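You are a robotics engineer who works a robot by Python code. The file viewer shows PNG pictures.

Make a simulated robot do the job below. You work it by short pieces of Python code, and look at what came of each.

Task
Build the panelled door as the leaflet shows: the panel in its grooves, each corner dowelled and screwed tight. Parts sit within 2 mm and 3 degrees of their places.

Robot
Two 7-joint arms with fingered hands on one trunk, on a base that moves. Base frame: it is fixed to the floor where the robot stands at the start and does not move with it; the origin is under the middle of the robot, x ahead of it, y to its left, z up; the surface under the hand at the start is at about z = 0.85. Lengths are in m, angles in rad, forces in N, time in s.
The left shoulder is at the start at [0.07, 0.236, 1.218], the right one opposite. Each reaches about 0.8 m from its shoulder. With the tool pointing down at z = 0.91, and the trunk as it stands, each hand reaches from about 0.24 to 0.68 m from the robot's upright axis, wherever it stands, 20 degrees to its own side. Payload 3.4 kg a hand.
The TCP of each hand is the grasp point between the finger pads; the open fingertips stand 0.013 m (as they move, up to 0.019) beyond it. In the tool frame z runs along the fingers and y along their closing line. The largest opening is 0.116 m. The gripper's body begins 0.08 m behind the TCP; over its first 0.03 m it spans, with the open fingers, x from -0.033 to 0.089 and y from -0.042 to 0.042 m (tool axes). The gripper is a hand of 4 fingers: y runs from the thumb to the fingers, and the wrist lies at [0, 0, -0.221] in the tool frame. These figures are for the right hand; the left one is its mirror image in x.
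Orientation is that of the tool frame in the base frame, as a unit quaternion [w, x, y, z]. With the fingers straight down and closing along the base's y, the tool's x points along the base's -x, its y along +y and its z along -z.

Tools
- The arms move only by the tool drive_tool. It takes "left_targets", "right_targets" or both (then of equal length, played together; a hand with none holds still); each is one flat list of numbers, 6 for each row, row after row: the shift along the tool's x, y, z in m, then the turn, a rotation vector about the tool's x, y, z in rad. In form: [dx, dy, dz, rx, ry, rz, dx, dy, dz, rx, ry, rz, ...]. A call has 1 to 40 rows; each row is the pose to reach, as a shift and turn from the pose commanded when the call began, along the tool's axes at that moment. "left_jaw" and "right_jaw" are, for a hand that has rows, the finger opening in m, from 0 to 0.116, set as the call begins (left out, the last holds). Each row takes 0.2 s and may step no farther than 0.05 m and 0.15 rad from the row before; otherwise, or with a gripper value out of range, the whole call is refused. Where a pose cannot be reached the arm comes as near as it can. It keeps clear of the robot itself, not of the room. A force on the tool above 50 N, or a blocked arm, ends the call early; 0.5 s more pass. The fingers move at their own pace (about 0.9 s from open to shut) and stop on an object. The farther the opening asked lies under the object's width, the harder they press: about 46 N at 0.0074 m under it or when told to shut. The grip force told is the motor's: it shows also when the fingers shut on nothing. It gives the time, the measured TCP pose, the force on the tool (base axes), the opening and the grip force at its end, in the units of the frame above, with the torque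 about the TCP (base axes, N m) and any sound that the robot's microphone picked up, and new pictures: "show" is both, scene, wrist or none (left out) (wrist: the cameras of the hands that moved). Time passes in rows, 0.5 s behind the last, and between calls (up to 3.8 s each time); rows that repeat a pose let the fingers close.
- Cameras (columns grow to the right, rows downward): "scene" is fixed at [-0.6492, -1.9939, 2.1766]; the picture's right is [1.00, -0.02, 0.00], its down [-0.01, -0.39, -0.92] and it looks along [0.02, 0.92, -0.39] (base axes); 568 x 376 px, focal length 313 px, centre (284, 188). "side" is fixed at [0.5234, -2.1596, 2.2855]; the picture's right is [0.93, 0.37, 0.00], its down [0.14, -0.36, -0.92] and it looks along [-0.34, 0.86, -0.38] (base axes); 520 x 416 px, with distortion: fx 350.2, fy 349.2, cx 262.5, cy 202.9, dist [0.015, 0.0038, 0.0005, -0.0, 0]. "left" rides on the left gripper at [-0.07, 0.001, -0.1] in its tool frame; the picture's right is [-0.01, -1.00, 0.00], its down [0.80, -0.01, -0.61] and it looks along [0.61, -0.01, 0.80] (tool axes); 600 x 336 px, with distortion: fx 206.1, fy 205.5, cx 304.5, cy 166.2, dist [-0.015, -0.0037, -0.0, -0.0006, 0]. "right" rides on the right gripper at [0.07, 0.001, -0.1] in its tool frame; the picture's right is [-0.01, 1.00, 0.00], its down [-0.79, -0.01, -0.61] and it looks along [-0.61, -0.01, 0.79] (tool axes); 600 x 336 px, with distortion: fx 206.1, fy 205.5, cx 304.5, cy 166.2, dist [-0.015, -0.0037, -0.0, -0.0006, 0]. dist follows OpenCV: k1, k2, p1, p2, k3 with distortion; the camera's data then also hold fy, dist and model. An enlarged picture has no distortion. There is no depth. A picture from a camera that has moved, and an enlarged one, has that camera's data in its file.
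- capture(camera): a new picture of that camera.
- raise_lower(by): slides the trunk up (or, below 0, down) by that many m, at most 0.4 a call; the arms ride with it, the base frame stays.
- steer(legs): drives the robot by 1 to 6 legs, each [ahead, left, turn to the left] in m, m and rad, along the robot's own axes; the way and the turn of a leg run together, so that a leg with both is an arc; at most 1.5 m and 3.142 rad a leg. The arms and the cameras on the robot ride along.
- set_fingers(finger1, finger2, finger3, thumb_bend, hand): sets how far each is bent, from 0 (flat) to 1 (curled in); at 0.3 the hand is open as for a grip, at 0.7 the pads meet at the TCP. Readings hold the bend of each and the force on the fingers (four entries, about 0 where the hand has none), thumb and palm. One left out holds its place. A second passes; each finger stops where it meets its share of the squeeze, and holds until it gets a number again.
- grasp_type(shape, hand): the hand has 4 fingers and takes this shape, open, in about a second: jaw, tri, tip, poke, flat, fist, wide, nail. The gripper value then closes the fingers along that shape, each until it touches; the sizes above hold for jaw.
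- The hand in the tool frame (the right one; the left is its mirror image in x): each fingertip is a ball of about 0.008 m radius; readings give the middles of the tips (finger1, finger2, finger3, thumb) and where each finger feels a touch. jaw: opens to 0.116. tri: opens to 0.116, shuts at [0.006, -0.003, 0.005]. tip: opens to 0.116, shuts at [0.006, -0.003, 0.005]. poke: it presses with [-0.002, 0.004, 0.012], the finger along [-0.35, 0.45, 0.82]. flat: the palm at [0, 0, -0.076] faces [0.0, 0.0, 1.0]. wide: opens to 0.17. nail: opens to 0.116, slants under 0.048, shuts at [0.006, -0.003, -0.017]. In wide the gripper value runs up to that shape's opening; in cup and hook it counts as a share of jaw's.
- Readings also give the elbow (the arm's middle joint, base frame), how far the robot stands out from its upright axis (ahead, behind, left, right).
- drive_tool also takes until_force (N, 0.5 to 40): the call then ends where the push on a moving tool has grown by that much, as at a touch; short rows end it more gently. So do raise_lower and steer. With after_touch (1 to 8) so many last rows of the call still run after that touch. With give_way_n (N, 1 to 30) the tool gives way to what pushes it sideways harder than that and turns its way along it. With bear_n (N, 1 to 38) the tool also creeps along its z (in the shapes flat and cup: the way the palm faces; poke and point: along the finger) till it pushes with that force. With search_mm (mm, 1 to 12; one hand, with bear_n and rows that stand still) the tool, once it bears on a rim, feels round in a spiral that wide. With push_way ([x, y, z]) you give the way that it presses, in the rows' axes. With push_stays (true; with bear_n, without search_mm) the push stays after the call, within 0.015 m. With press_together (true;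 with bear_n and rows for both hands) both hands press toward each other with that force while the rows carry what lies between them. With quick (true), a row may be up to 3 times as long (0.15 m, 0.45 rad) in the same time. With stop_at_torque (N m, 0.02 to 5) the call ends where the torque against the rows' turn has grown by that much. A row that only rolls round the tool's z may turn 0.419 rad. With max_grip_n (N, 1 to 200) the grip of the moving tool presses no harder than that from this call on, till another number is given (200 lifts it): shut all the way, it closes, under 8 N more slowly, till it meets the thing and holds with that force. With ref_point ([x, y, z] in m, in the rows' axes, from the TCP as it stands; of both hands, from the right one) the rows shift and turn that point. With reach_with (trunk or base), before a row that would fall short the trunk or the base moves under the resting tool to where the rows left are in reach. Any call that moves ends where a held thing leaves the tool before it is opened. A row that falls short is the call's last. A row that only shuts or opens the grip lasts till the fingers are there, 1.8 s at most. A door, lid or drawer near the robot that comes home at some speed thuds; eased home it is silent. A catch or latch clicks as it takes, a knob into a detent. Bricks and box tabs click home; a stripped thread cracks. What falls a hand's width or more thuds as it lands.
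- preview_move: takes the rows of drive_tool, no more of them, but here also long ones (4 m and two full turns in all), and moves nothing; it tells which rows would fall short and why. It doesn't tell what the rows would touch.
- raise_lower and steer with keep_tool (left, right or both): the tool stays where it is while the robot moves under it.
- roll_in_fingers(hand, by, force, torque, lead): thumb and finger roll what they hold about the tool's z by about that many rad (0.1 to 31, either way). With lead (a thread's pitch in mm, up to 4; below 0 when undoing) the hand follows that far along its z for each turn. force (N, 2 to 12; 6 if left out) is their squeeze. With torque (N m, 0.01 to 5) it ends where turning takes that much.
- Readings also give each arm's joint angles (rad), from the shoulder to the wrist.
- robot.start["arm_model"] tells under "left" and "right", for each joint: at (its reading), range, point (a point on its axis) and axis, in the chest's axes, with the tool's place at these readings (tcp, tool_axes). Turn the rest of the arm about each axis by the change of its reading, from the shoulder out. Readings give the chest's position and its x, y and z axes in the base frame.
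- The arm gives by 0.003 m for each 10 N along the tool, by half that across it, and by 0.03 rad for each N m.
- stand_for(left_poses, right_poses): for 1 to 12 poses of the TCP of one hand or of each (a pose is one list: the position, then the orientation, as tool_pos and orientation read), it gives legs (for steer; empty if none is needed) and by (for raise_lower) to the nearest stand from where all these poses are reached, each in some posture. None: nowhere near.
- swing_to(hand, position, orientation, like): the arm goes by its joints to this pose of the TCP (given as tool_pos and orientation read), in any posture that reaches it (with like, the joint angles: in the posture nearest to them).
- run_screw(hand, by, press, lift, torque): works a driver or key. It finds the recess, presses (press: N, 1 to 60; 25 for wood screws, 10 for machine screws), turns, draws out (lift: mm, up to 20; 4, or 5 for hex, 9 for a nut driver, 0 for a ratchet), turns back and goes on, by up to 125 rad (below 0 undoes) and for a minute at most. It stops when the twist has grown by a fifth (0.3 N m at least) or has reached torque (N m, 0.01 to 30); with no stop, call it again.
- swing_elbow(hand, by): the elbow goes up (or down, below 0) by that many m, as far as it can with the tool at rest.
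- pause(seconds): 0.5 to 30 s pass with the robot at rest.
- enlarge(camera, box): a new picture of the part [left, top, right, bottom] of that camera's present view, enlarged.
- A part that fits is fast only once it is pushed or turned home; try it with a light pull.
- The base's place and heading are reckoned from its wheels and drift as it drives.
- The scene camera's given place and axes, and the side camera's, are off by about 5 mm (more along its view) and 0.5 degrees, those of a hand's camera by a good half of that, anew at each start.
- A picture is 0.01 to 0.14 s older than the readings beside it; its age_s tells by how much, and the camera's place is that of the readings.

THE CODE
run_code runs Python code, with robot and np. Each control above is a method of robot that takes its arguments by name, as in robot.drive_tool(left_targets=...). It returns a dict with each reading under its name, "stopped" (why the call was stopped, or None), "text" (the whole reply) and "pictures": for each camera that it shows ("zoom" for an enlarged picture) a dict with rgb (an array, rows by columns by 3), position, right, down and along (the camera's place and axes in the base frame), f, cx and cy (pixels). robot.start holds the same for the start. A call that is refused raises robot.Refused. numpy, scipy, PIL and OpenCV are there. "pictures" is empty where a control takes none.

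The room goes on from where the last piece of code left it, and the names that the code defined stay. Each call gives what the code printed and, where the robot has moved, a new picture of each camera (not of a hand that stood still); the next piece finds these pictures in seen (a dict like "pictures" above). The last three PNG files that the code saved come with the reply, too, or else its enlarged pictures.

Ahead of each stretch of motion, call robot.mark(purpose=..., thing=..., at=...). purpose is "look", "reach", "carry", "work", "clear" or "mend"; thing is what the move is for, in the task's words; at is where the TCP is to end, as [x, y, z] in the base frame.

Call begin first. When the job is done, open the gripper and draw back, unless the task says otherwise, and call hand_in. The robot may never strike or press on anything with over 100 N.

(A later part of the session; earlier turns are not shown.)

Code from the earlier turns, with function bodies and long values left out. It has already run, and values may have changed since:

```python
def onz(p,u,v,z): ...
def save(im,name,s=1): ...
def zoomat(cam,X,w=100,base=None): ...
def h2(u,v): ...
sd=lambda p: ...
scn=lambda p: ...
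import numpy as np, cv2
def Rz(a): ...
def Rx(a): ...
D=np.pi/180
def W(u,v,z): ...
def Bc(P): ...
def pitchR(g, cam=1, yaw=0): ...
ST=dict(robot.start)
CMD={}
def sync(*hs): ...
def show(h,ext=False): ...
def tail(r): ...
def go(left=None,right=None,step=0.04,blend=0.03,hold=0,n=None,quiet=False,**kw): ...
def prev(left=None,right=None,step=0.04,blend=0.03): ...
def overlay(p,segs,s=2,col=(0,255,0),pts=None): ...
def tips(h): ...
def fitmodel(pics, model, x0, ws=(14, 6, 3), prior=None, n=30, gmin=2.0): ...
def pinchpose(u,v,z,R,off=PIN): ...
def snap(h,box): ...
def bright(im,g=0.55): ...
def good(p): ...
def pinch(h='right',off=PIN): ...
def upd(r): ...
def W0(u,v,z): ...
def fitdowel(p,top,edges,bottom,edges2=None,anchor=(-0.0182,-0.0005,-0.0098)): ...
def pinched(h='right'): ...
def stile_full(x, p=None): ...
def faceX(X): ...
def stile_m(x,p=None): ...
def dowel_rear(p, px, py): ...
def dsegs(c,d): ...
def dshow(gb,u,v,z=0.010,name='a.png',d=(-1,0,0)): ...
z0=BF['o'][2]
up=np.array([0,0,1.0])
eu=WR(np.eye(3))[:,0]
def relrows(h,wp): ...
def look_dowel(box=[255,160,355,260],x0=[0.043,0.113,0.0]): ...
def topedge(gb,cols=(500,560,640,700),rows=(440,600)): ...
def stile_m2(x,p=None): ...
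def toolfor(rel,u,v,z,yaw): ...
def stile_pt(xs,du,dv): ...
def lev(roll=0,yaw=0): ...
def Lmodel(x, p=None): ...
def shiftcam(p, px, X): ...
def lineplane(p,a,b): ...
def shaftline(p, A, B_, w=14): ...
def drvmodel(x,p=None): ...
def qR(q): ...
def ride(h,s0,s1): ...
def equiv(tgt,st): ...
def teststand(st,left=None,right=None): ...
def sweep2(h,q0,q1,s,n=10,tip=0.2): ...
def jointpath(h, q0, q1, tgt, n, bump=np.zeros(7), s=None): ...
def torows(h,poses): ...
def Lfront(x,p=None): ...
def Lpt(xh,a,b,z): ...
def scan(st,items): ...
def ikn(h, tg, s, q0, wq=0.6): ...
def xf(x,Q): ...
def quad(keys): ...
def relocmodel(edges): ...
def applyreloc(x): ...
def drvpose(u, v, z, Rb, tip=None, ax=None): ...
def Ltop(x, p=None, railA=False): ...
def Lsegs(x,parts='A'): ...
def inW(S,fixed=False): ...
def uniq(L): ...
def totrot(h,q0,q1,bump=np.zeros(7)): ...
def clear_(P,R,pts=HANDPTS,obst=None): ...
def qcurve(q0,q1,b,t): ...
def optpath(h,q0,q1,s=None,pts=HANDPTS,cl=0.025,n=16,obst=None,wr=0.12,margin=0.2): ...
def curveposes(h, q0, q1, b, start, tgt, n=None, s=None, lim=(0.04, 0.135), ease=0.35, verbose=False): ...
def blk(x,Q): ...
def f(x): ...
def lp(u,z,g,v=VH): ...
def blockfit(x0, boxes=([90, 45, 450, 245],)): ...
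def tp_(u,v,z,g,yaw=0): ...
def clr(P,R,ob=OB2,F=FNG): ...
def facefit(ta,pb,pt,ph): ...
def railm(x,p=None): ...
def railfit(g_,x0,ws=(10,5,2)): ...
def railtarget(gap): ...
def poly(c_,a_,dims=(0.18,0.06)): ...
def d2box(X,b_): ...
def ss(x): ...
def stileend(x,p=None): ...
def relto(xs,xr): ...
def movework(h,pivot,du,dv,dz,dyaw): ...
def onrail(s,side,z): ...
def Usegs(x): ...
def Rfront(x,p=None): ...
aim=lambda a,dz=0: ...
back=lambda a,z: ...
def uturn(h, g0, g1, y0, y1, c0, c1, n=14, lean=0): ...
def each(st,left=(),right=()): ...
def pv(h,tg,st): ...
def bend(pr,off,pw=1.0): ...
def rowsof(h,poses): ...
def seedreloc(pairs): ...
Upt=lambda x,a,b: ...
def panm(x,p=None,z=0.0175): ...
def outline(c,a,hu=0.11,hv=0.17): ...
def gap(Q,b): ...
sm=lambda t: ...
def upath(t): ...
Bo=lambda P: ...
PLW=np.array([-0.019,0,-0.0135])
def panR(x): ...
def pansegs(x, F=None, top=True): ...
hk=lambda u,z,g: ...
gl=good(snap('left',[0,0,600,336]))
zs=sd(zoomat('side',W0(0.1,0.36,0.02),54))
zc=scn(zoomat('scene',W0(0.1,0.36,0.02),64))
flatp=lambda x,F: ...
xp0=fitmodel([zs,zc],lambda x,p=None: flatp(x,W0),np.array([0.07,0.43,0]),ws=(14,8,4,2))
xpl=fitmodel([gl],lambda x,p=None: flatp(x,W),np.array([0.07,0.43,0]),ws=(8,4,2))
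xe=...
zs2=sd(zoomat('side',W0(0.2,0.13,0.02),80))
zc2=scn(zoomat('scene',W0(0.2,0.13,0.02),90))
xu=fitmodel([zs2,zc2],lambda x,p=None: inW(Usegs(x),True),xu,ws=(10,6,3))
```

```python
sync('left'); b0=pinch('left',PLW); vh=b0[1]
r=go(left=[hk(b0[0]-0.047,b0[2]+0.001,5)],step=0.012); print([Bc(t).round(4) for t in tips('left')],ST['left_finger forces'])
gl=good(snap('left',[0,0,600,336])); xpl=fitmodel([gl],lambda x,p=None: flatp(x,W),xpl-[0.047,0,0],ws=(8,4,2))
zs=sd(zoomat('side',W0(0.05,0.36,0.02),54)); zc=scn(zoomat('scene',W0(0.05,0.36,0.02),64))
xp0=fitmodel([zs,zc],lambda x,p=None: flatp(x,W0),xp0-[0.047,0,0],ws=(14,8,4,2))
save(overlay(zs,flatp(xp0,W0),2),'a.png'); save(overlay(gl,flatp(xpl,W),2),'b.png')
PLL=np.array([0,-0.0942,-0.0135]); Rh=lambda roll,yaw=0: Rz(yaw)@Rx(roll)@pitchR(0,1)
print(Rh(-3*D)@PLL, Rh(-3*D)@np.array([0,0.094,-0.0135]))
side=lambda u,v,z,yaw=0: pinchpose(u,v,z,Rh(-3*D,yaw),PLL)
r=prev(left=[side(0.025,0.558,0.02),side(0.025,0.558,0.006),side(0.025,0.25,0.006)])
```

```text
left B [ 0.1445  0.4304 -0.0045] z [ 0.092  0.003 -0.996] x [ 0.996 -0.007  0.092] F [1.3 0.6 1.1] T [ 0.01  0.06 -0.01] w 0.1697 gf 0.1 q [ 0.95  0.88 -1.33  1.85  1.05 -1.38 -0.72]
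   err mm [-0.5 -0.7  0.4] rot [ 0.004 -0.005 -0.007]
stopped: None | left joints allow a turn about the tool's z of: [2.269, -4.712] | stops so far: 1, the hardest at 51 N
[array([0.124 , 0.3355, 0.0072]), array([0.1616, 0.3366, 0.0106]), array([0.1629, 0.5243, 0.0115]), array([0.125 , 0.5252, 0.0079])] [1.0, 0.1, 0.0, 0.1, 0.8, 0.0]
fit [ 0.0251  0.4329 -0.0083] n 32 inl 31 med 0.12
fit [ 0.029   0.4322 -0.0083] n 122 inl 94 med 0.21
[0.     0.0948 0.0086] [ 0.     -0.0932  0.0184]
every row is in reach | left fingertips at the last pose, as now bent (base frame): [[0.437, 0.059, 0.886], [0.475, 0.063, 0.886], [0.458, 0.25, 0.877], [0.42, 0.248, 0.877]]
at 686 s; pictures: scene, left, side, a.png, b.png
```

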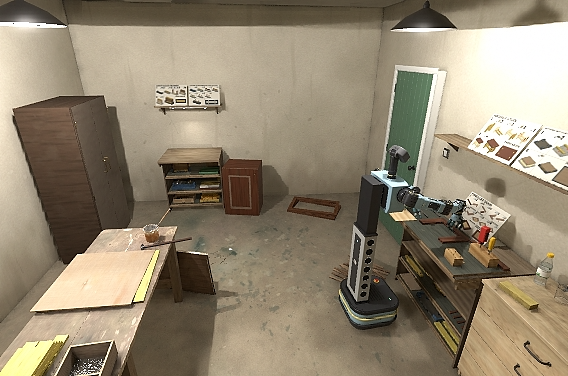

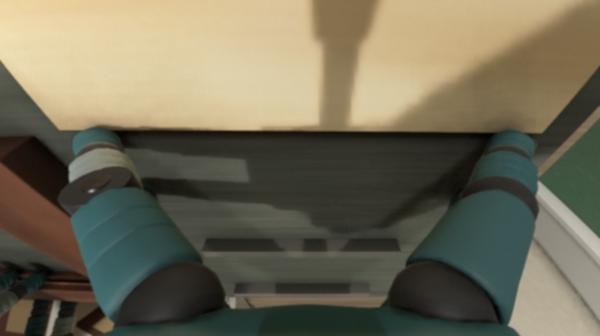

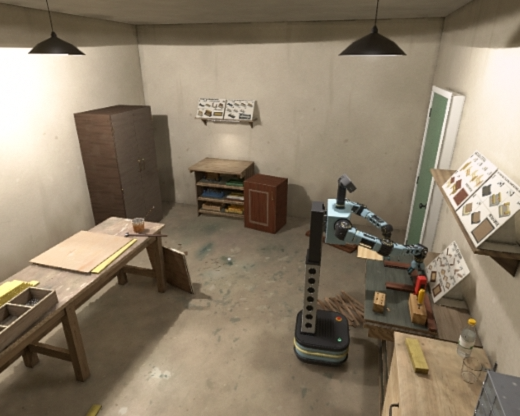

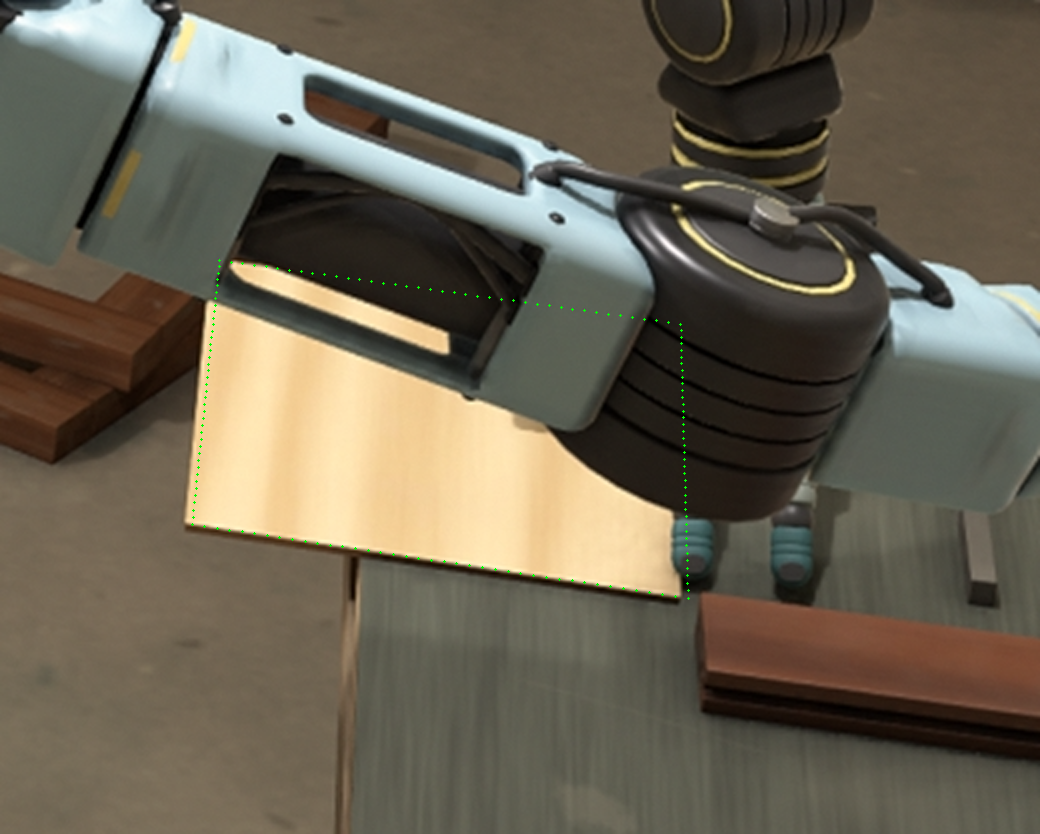

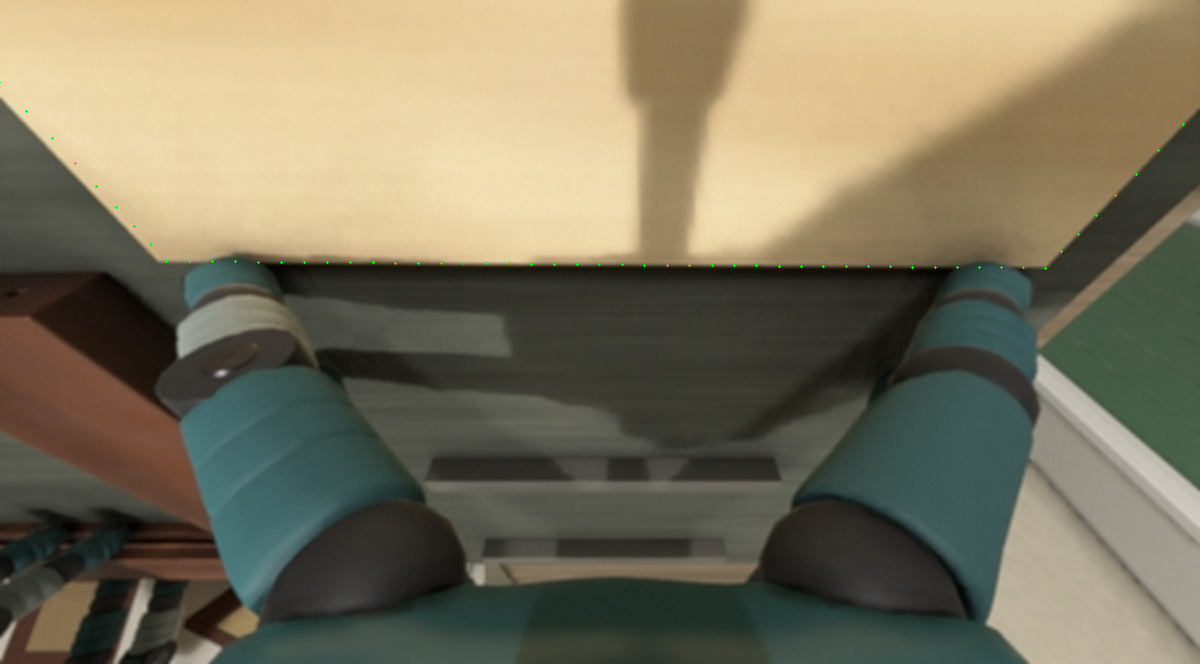

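```python
sync('left'); P,R=CMD['left']
wl=[(P+0.004*eu+0.004*up,R),(P+0.002*eu+0.018*up,R),side(0.035,0.556,0.026),side(0.026,0.561,0.013)]
robot.mark(purpose='reach',thing='left edge of the panel',at=list(wl[-1][0]))
r=go(left=wl,step=0.02,blend=0.008)
sync('left'); r=upd(robot.drive_tool(left_targets=relrows('left',[(0,0,-0.0025*(i+1)) for i in range(4)]),until_force=1.5)); sync('left'); show('left',1); print([Bc(t).round(4) for t in tips('left')],r['stopped'])
gl=good(snap('left',[0,0,600,336])); xpl=fitmodel([gl],lambda x,p=None: flatp(x,W),xpl,ws=(8,4,2)); save(overlay(gl,flatp(xpl,W),2),'b.png')
```

```text
left B [0.0248 0.4656 0.0051] z [-0.005 -0.052 -0.999] x [ 1.     0.001 -0.005] F [-0.5  0.1  0. ] T [-0.03  0.04  0.04] w 0.1697 gf 0.0 q [ 0.81  1.27 -1.31  2.23  1.14 -1.3  -0.7 ]
   err mm [-1.2 -0.6  0.7] rot [0.    0.005 0.001]
stopped: None | left joints allow a turn about the tool's z of: [2.269, -3.665] | stops so far: 1, the hardest at 51 N
left B [ 0.025   0.466  -0.0038] z [-0.004 -0.052 -0.999] x [ 1.     0.003 -0.005] F [-0.7  0.1  0.2] T [ 0.06 -0.01  0.01] w 0.1698 gf 0.0 q [ 0.8   1.25 -1.32  2.22  1.12 -1.29 -0.7 ]
   tips [[-0.0178, 0.0938, -0.0137], [0.0191, 0.0936, -0.0138], [0.0187, -0.0951, -0.0143], [-0.019, -0.0947, -0.0138]] bend [0.0, 0.0, 0.0, 0.0] ff [0.0, 0.1, 0.4, 0.0, 0.2, 0.1]
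[array([0.0076, 0.373 , 0.0148]), array([0.0445, 0.3733, 0.0147]), array([0.0435, 0.5617, 0.0055]), array([0.0058, 0.5612, 0.0052])] stopped in row 4 (left hand): the force on the tool changed by as much as was asked; the commanded pose now lies on the row's line, as far along as the tool got
fit [ 0.0304  0.434  -0.01  ] n 55 inl 54 med 0.11
at 690 s; pictures: scene, left, side, b.png
```

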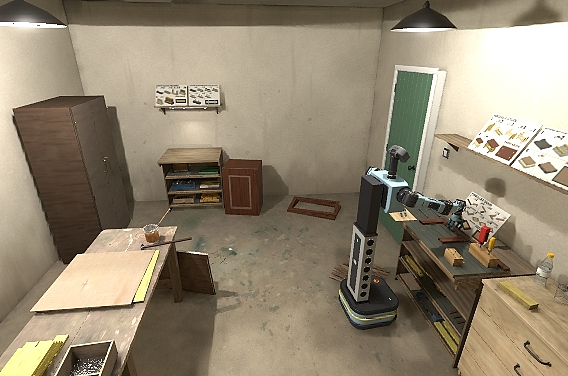

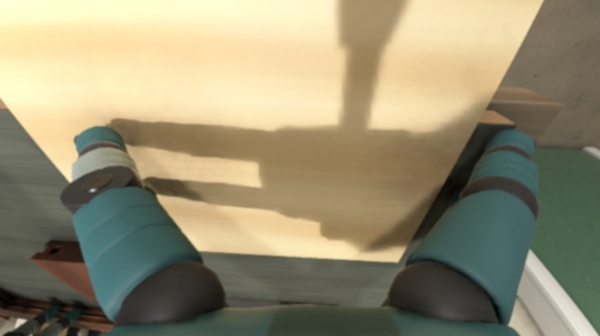

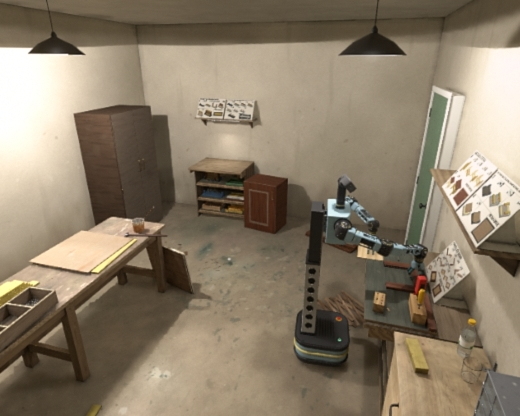

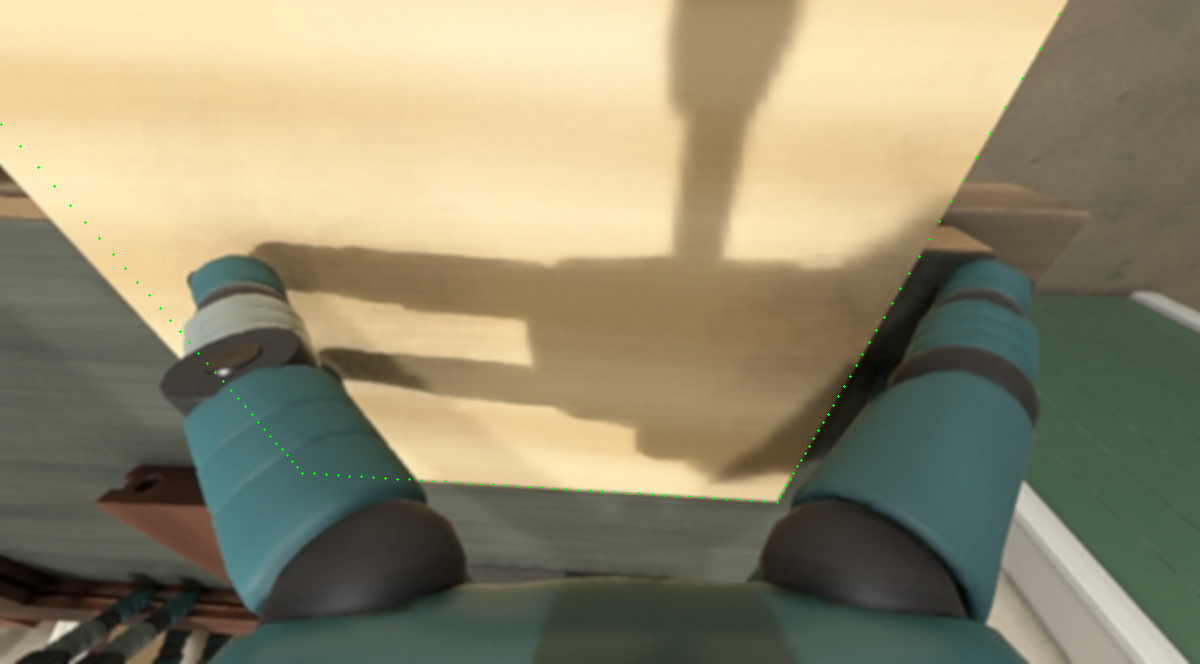

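```python
x4=fitmodel([gl],lambda x,p=None: pansegs([x[0],x[1],x[2],x[3],0],W),np.r_[0.025,0.432,-0.01,0.006],ws=(12,8,4,2))
robot.mark(purpose='carry',thing='panel, along the edge to the open end of the frame',at=list(side(0.025,0.249,0.005)[0]))
r=upd(robot.drive_tool(left_targets=relrows('left',[(0,-0.007*(i+1),0) for i in range(9)]),bear_n=1.2)); sync('left'); show('left',1); print([Bc(t).round(4) for t in tips('left')],r['stopped'])
gl=good(snap('left',[0,0,600,336])); x4=fitmodel([gl],lambda x,p=None: pansegs([x[0],x[1],x[2],x[3],0],W),x4-[0,0.056,0,0],ws=(12,8,4,2)); save(overlay(gl,pansegs(list(x4)+[0],W),2),'b.png')
zs=sd(zoomat('side',W0(0.05,0.30,0.02),54)); zc=scn(zoomat('scene',W0(0.05,0.30,0.02),64))
xp0=fitmodel([zs,zc],lambda x,p=None: flatp(x,W0),np.r_[0.025,x4[1],x4[2]],ws=(14,8,4,2))
save(overlay(zs,flatp(xp0,W0),2),'a.png')
```

```text
fit [ 0.0235  0.4309 -0.0105  0.0058] n 61 inl 60 med 0.08
left B [ 0.0246  0.4036 -0.0024] z [-0.004 -0.052 -0.999] x [ 1.     0.003 -0.005] F [-0.5  0.7  0. ] T [0.06 0.   0.  ] w 0.1698 gf 0.0 q [ 0.8   1.06 -1.34  2.23  1.03 -1.4  -0.52]
   tips [[-0.0178, 0.0938, -0.0137], [0.0191, 0.0936, -0.0138], [0.0187, -0.0951, -0.0143], [-0.019, -0.0947, -0.0138]] bend [0.0, 0.0, 0.0, 0.0] ff [0.0, 0.1, 0.7, 0.0, 0.4, 0.0]
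[array([0.0071, 0.3106, 0.0162]), array([0.044 , 0.3109, 0.0161]), array([0.043 , 0.4994, 0.0069]), array([0.0053, 0.4988, 0.0066])] None
fit [ 0.0218  0.3781 -0.0119  0.0049] n 54 inl 50 med 0.11
fit [ 0.0252  0.3813 -0.0063] n 129 inl 119 med 0.2
at 692 s; pictures: scene, left, side, b.png, a.png
```

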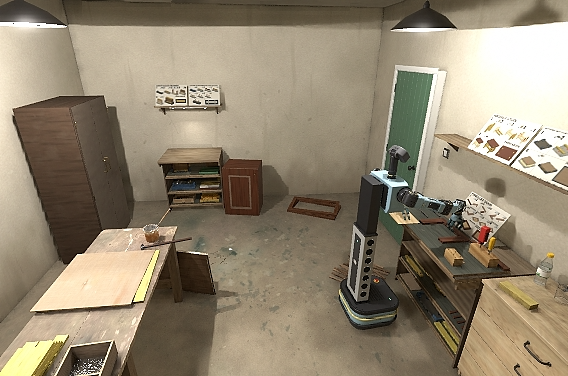

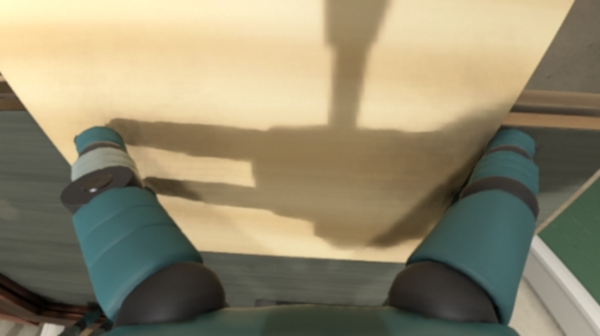

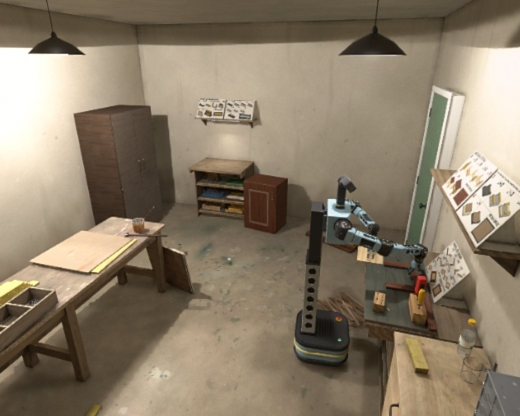

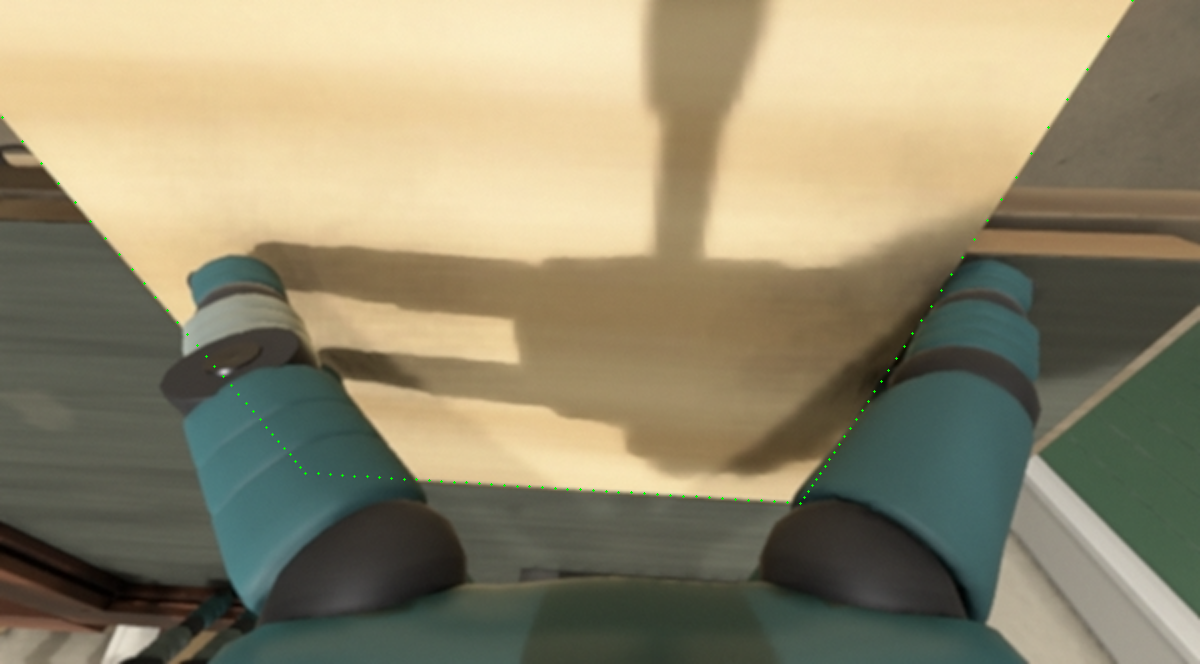

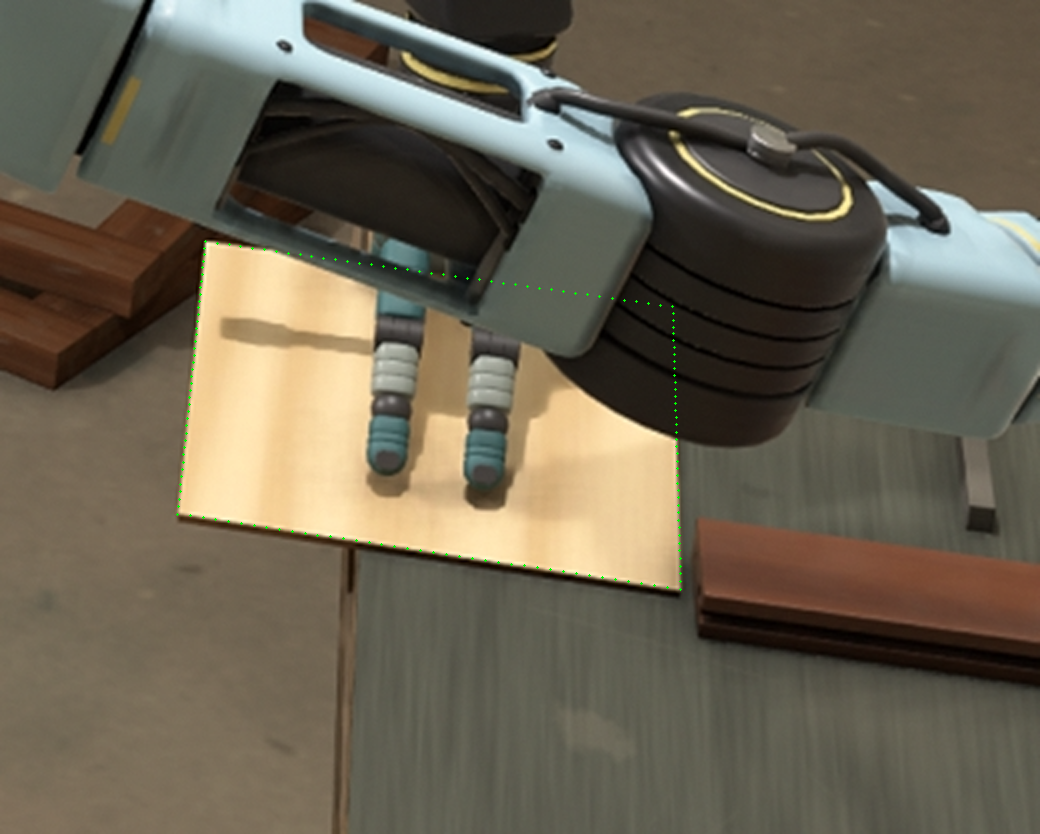

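```python
def panelnow(x0,w=60,show_='a.png'):
    zs=sd(zoomat('side',W0(x0[0]+0.03,x0[1]-0.03,0.02),w)); zc=scn(zoomat('scene',W0(x0[0]+0.03,x0[1]-0.03,0.02),w*1.15))
    x=fitmodel([zs,zc],lambda x,p=None: flatp(x,W0),np.array(x0,float),ws=(14,8,4,2)); save(overlay(zs,flatp(x,W0),2),show_); return x,zs,zc
r=upd(robot.drive_tool(left_targets=relrows('left',[(0,-0.01*(i+1),0) for i in range(13)]),bear_n=2)); sync('left'); show('left',1); print([Bc(t).round(4) for t in tips('left')],r['stopped'])
xp0,zs,zc=panelnow(xp0-[0,0.13,0])
```

```text
left B [ 0.0263  0.2728 -0.0022] z [-0.004 -0.05  -0.999] x [ 1.     0.003 -0.004] F [-0.5  0.7  1.5] T [ 0.05 -0.    0.01] w 0.1697 gf 0.0 q [ 0.82  0.59 -1.4   2.1   0.92 -1.6  -0.24]
   tips [[-0.0178, 0.0938, -0.0137], [0.0191, 0.0936, -0.0138], [0.0187, -0.0951, -0.0143], [-0.0194, -0.0942, -0.0143]] bend [0.0, 0.0, 0.0, 0.01] ff [0.0, 0.0, 0.5, 0.0, 0.8, 0.0]
[array([0.0088, 0.1798, 0.0162]), array([0.0457, 0.1801, 0.0162]), array([0.0448, 0.3686, 0.0073]), array([0.0067, 0.3676, 0.0075])] None
fit [0.0296 0.2509 0.0278] n 169 inl 142 med 0.28
at 695 s; pictures: scene, left, side, a.png
```

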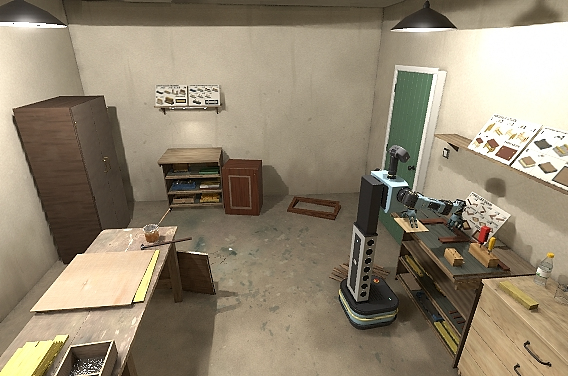

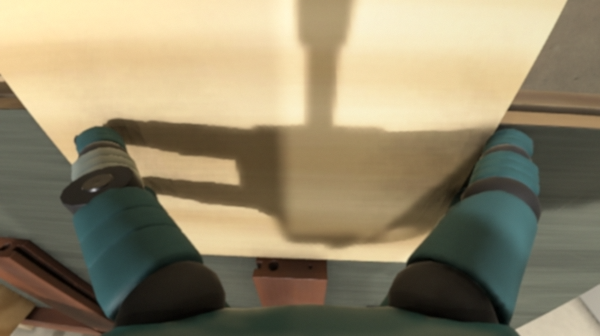

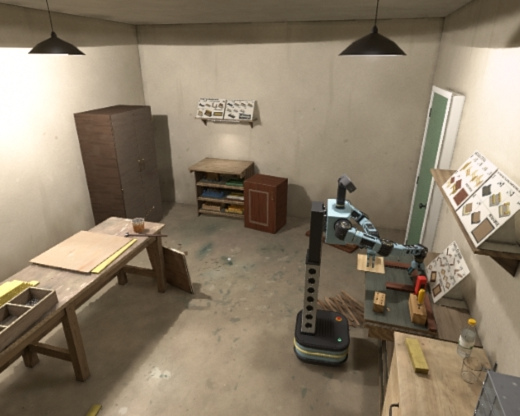

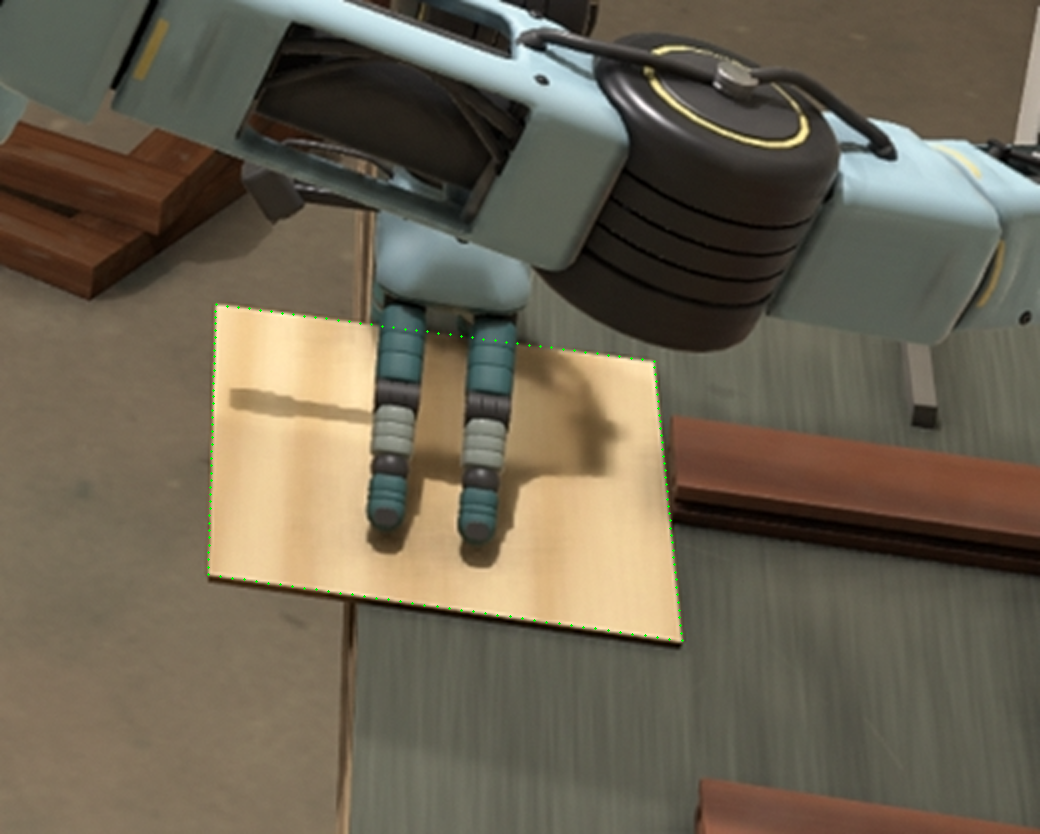

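```python
sync('left'); b0=pinch('left',PLL); n=8
poses=[side(b0[0]-0.004*min(1,(i+1)/6),b0[1]-0.010*(i+1),b0[2],0.003-0.042*min(1,(i+1)/2)) for i in range(n)]
r=upd(robot.drive_tool(left_targets=torows('left',poses),bear_n=2)); sync('left'); show('left',1); print([Bc(t).round(4) for t in tips('left')],r['stopped'],tail(r))
xp0,zs,zc=panelnow(xp0-[0.005,0.08,0.04])
```

```text
left max step 0.01 0.021
left B [ 0.0172  0.1924 -0.0004] z [-0.002 -0.054 -0.999] x [ 0.999 -0.035  0.   ] F [0.6 0.1 0.5] T [-0.   -0.01  0.01] w 0.1699 gf 0.0 q [ 0.82  0.31 -1.45  1.96  0.87 -1.66 -0.16]
   tips [[-0.0178, 0.0938, -0.0137], [0.0191, 0.0936, -0.0138], [0.019, -0.0939, -0.0135], [-0.0176, -0.094, -0.0136]] bend [0.0, 0.0, 0.0, 0.0] ff [0.0, 0.1, 0.2, 0.0, 0.0, 0.0]
[array([-0.0038,  0.1002,  0.0183]), array([0.0331, 0.0991, 0.0184]), array([0.0395, 0.2862, 0.008 ]), array([0.003 , 0.2876, 0.0081])] None left joints allow a turn about the tool's z of: [3.142, -3.84] | stops so far: 1, the hardest at 51 N
fit [0.0261 0.1696 0.033 ] n 180 inl 151 med 0.29
at 698 s; pictures: scene, left, side, a.png
```

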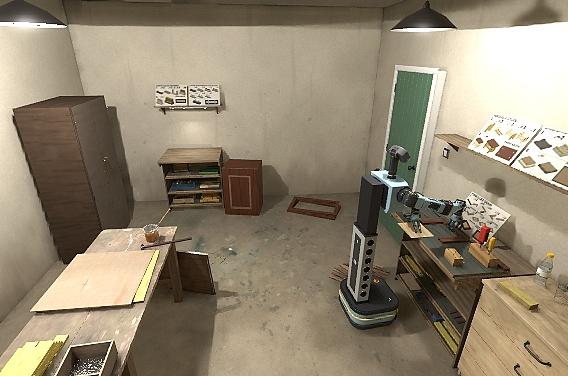

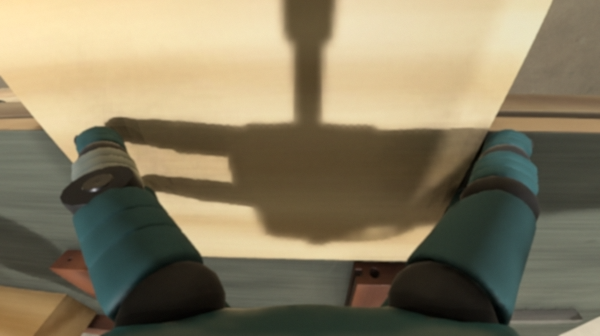

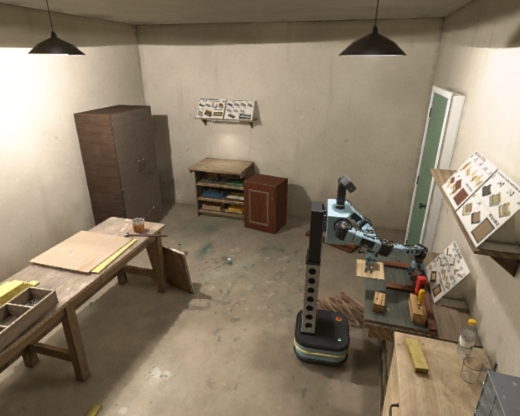

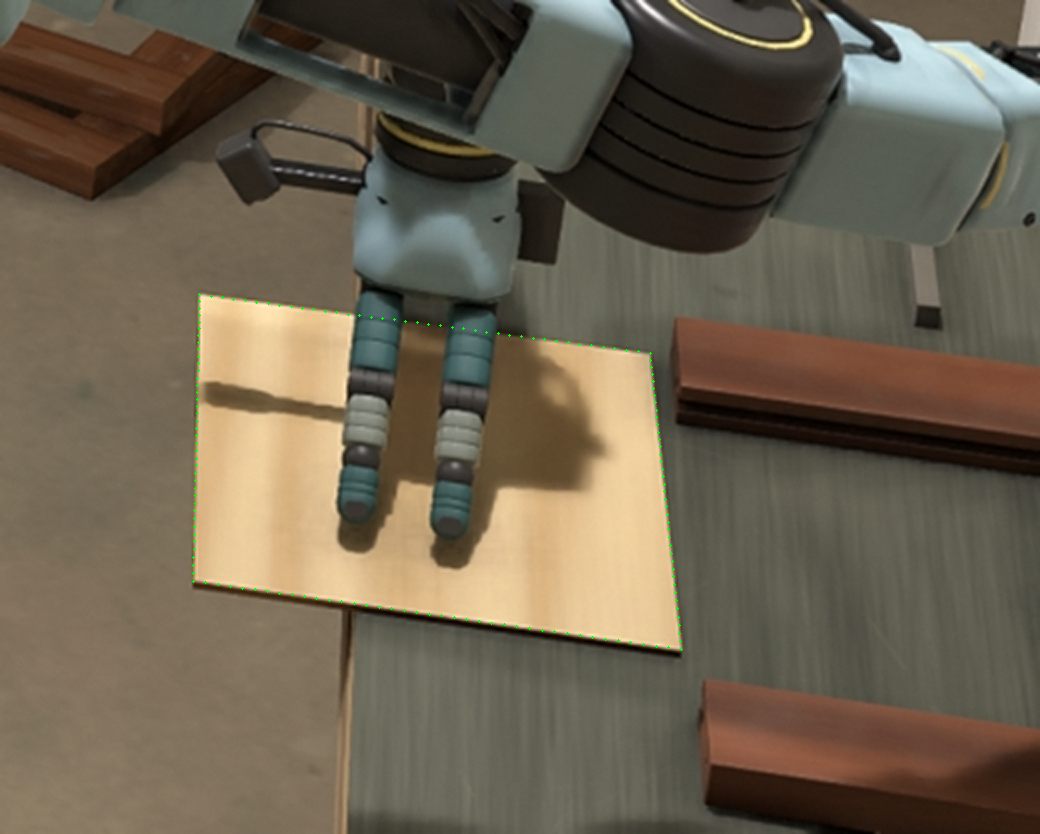

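```python
r=upd(robot.drive_tool(left_targets=relrows('left',[(0.0003*(i+1),-0.0425/6*(i+1),0) for i in range(6)]),bear_n=2)); sync('left'); show('left',1); print([Bc(t).round(4) for t in tips('left')],r['stopped'],tail(r))
xp0,zs,zc=panelnow(xp0-[0.002,0.0425,0.02],w=64)
xu=fitmodel([zs,zc],lambda x,p=None: inW(Usegs(x),True),xu,ws=(6,3)); print('mouth',Upt(xu,0.22,-0.0455),Upt(xu,0.22,-0.2655))
save(overlay(zc,inW(Usegs(xu),True)+flatp(xp0,W0),2),'b.png')
save(good(snap('right',[440,200,600,300])),'c.png',2)
```

```text
left B [ 0.0188  0.1509 -0.002 ] z [-0.002 -0.052 -0.999] x [ 0.999 -0.043  0.001] F [-0.4  0.4  0.6] T [-0.01 -0.01 -0.01] w 0.1698 gf 0.1 q [ 0.83  0.15 -1.47  1.82  0.86 -1.66 -0.14]
   tips [[-0.0178, 0.0938, -0.0137], [0.0191, 0.0936, -0.0138], [0.019, -0.0939, -0.0135], [-0.0176, -0.0945, -0.0142]] bend [0.0, 0.0, 0.0, 0.0] ff [0.1, 0.1, 0.1, 0.0, 0.0, 0.0]
[array([-0.003 ,  0.0588,  0.0166]), array([0.0339, 0.0574, 0.0167]), array([0.0419, 0.2444, 0.0066]), array([0.0053, 0.2467, 0.0073])] None left joints allow a turn about the tool's z of: [3.142, -3.142] | stops so far: 1, the hardest at 51 N
fit [0.0242 0.1254 0.0044] n 171 inl 152 med 0.23
fit [ 0.3508 -0.0267  3.156 ] n 313 inl 199 med 0.59
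mouth [0.1302 0.0157] [0.127  0.2356]
at 699 s; pictures: scene, left, side, a.png, b.png, c.png
```

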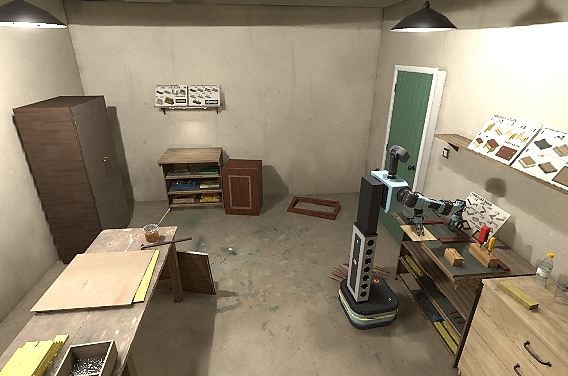

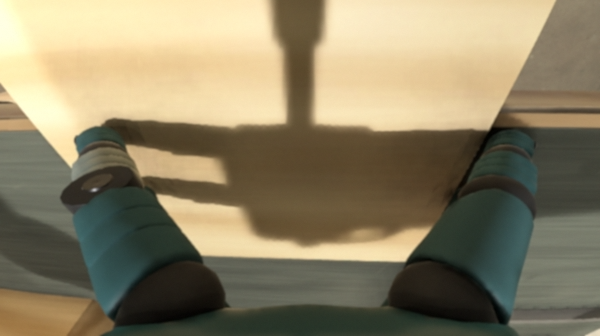

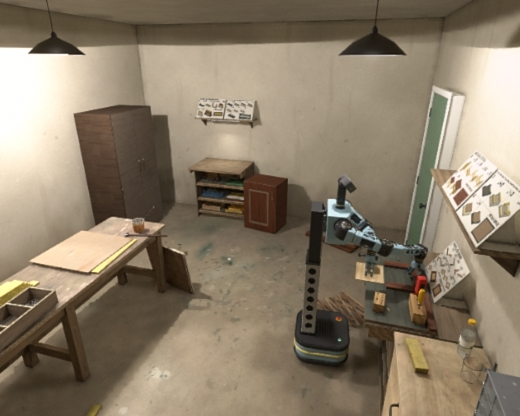

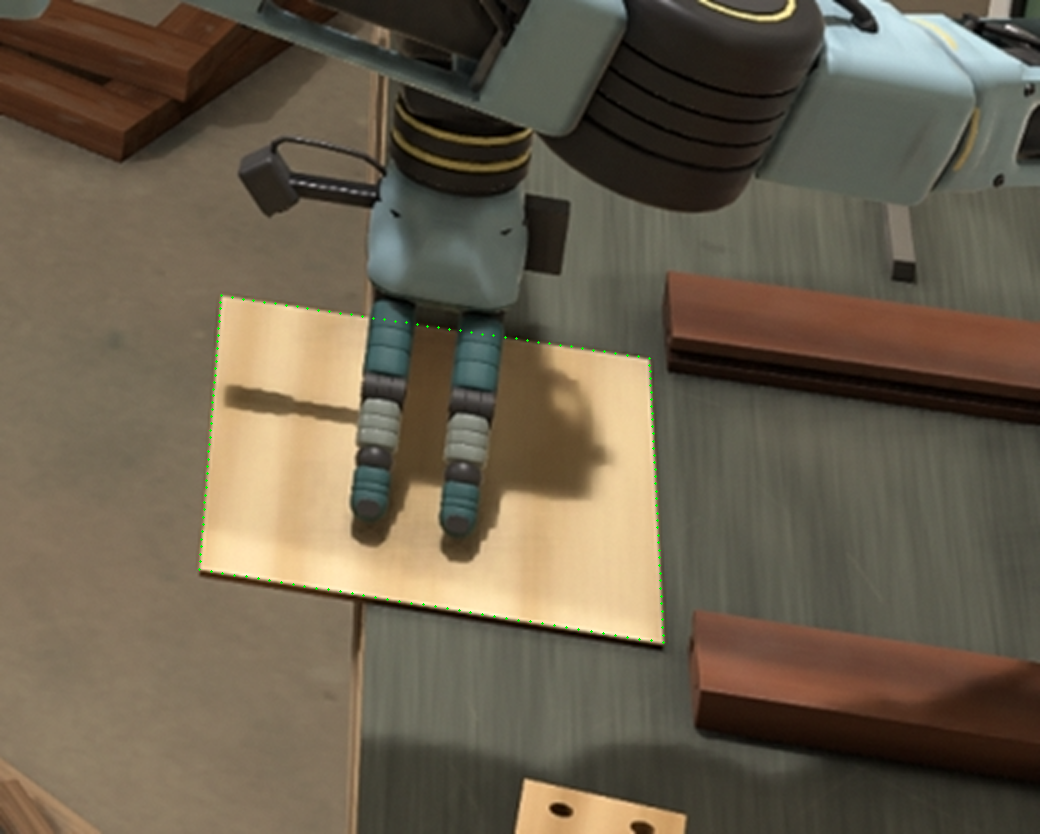

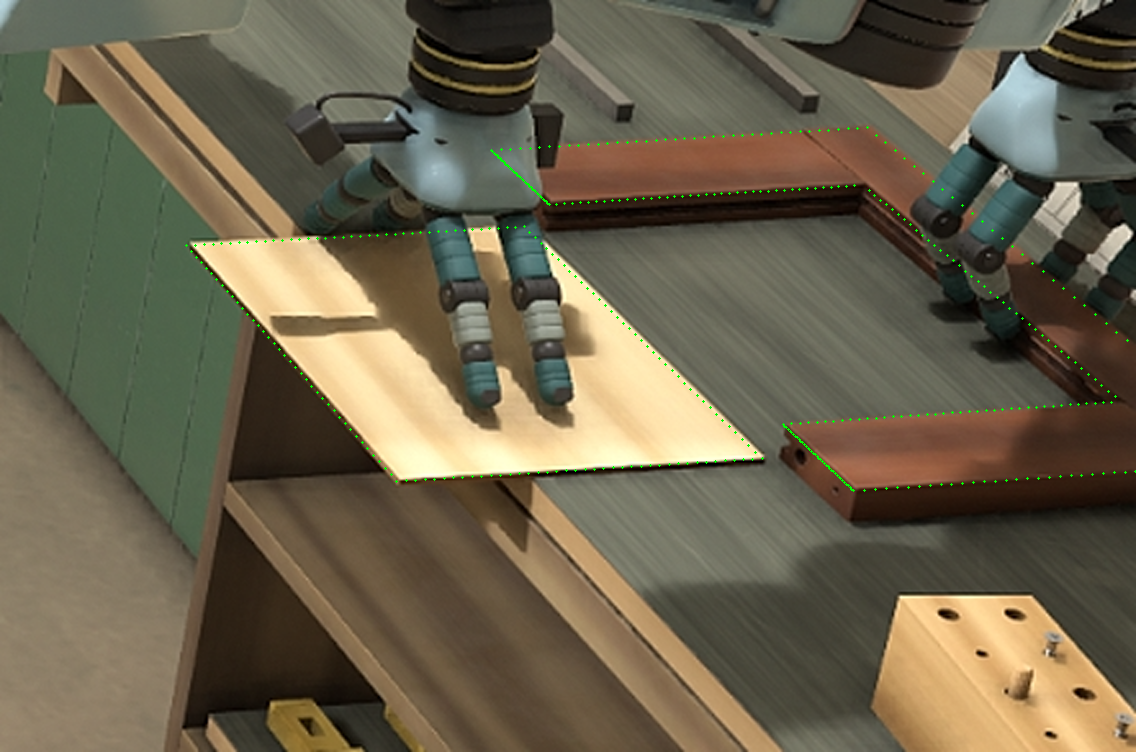

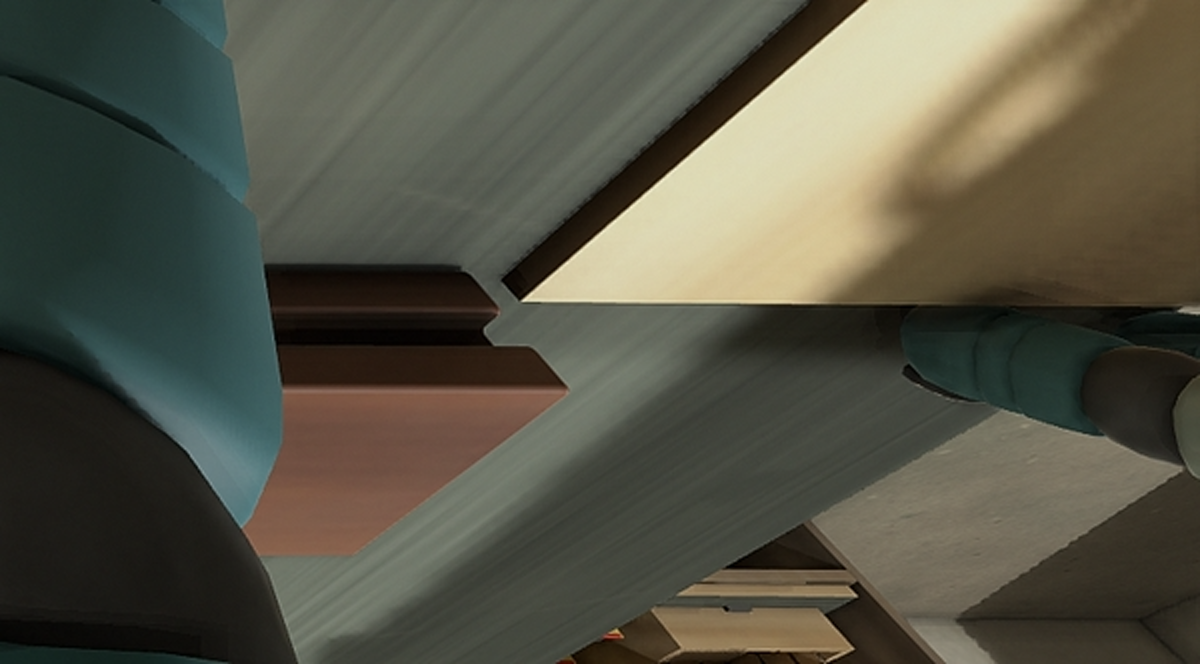

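```python
gr=good(snap('right',[490,232,530,262])); save(bright(gr,0.6),'a.png',2)
zs=sd(zoomat('side',W0(0.125,0.236,0.01),10)); save(bright(zs,0.6),'b.png',2)
zc=scn(zoomat('scene',W0(0.125,0.014,0.01),12)); save(bright(zc,0.6),'c.png',2)
print(gr['rgb'].shape,Bc(gr['position']))
```

```text
(332, 600, 3) [0.3265 0.0528 0.1152]
at 699 s; pictures: a.png, b.png, c.png
```

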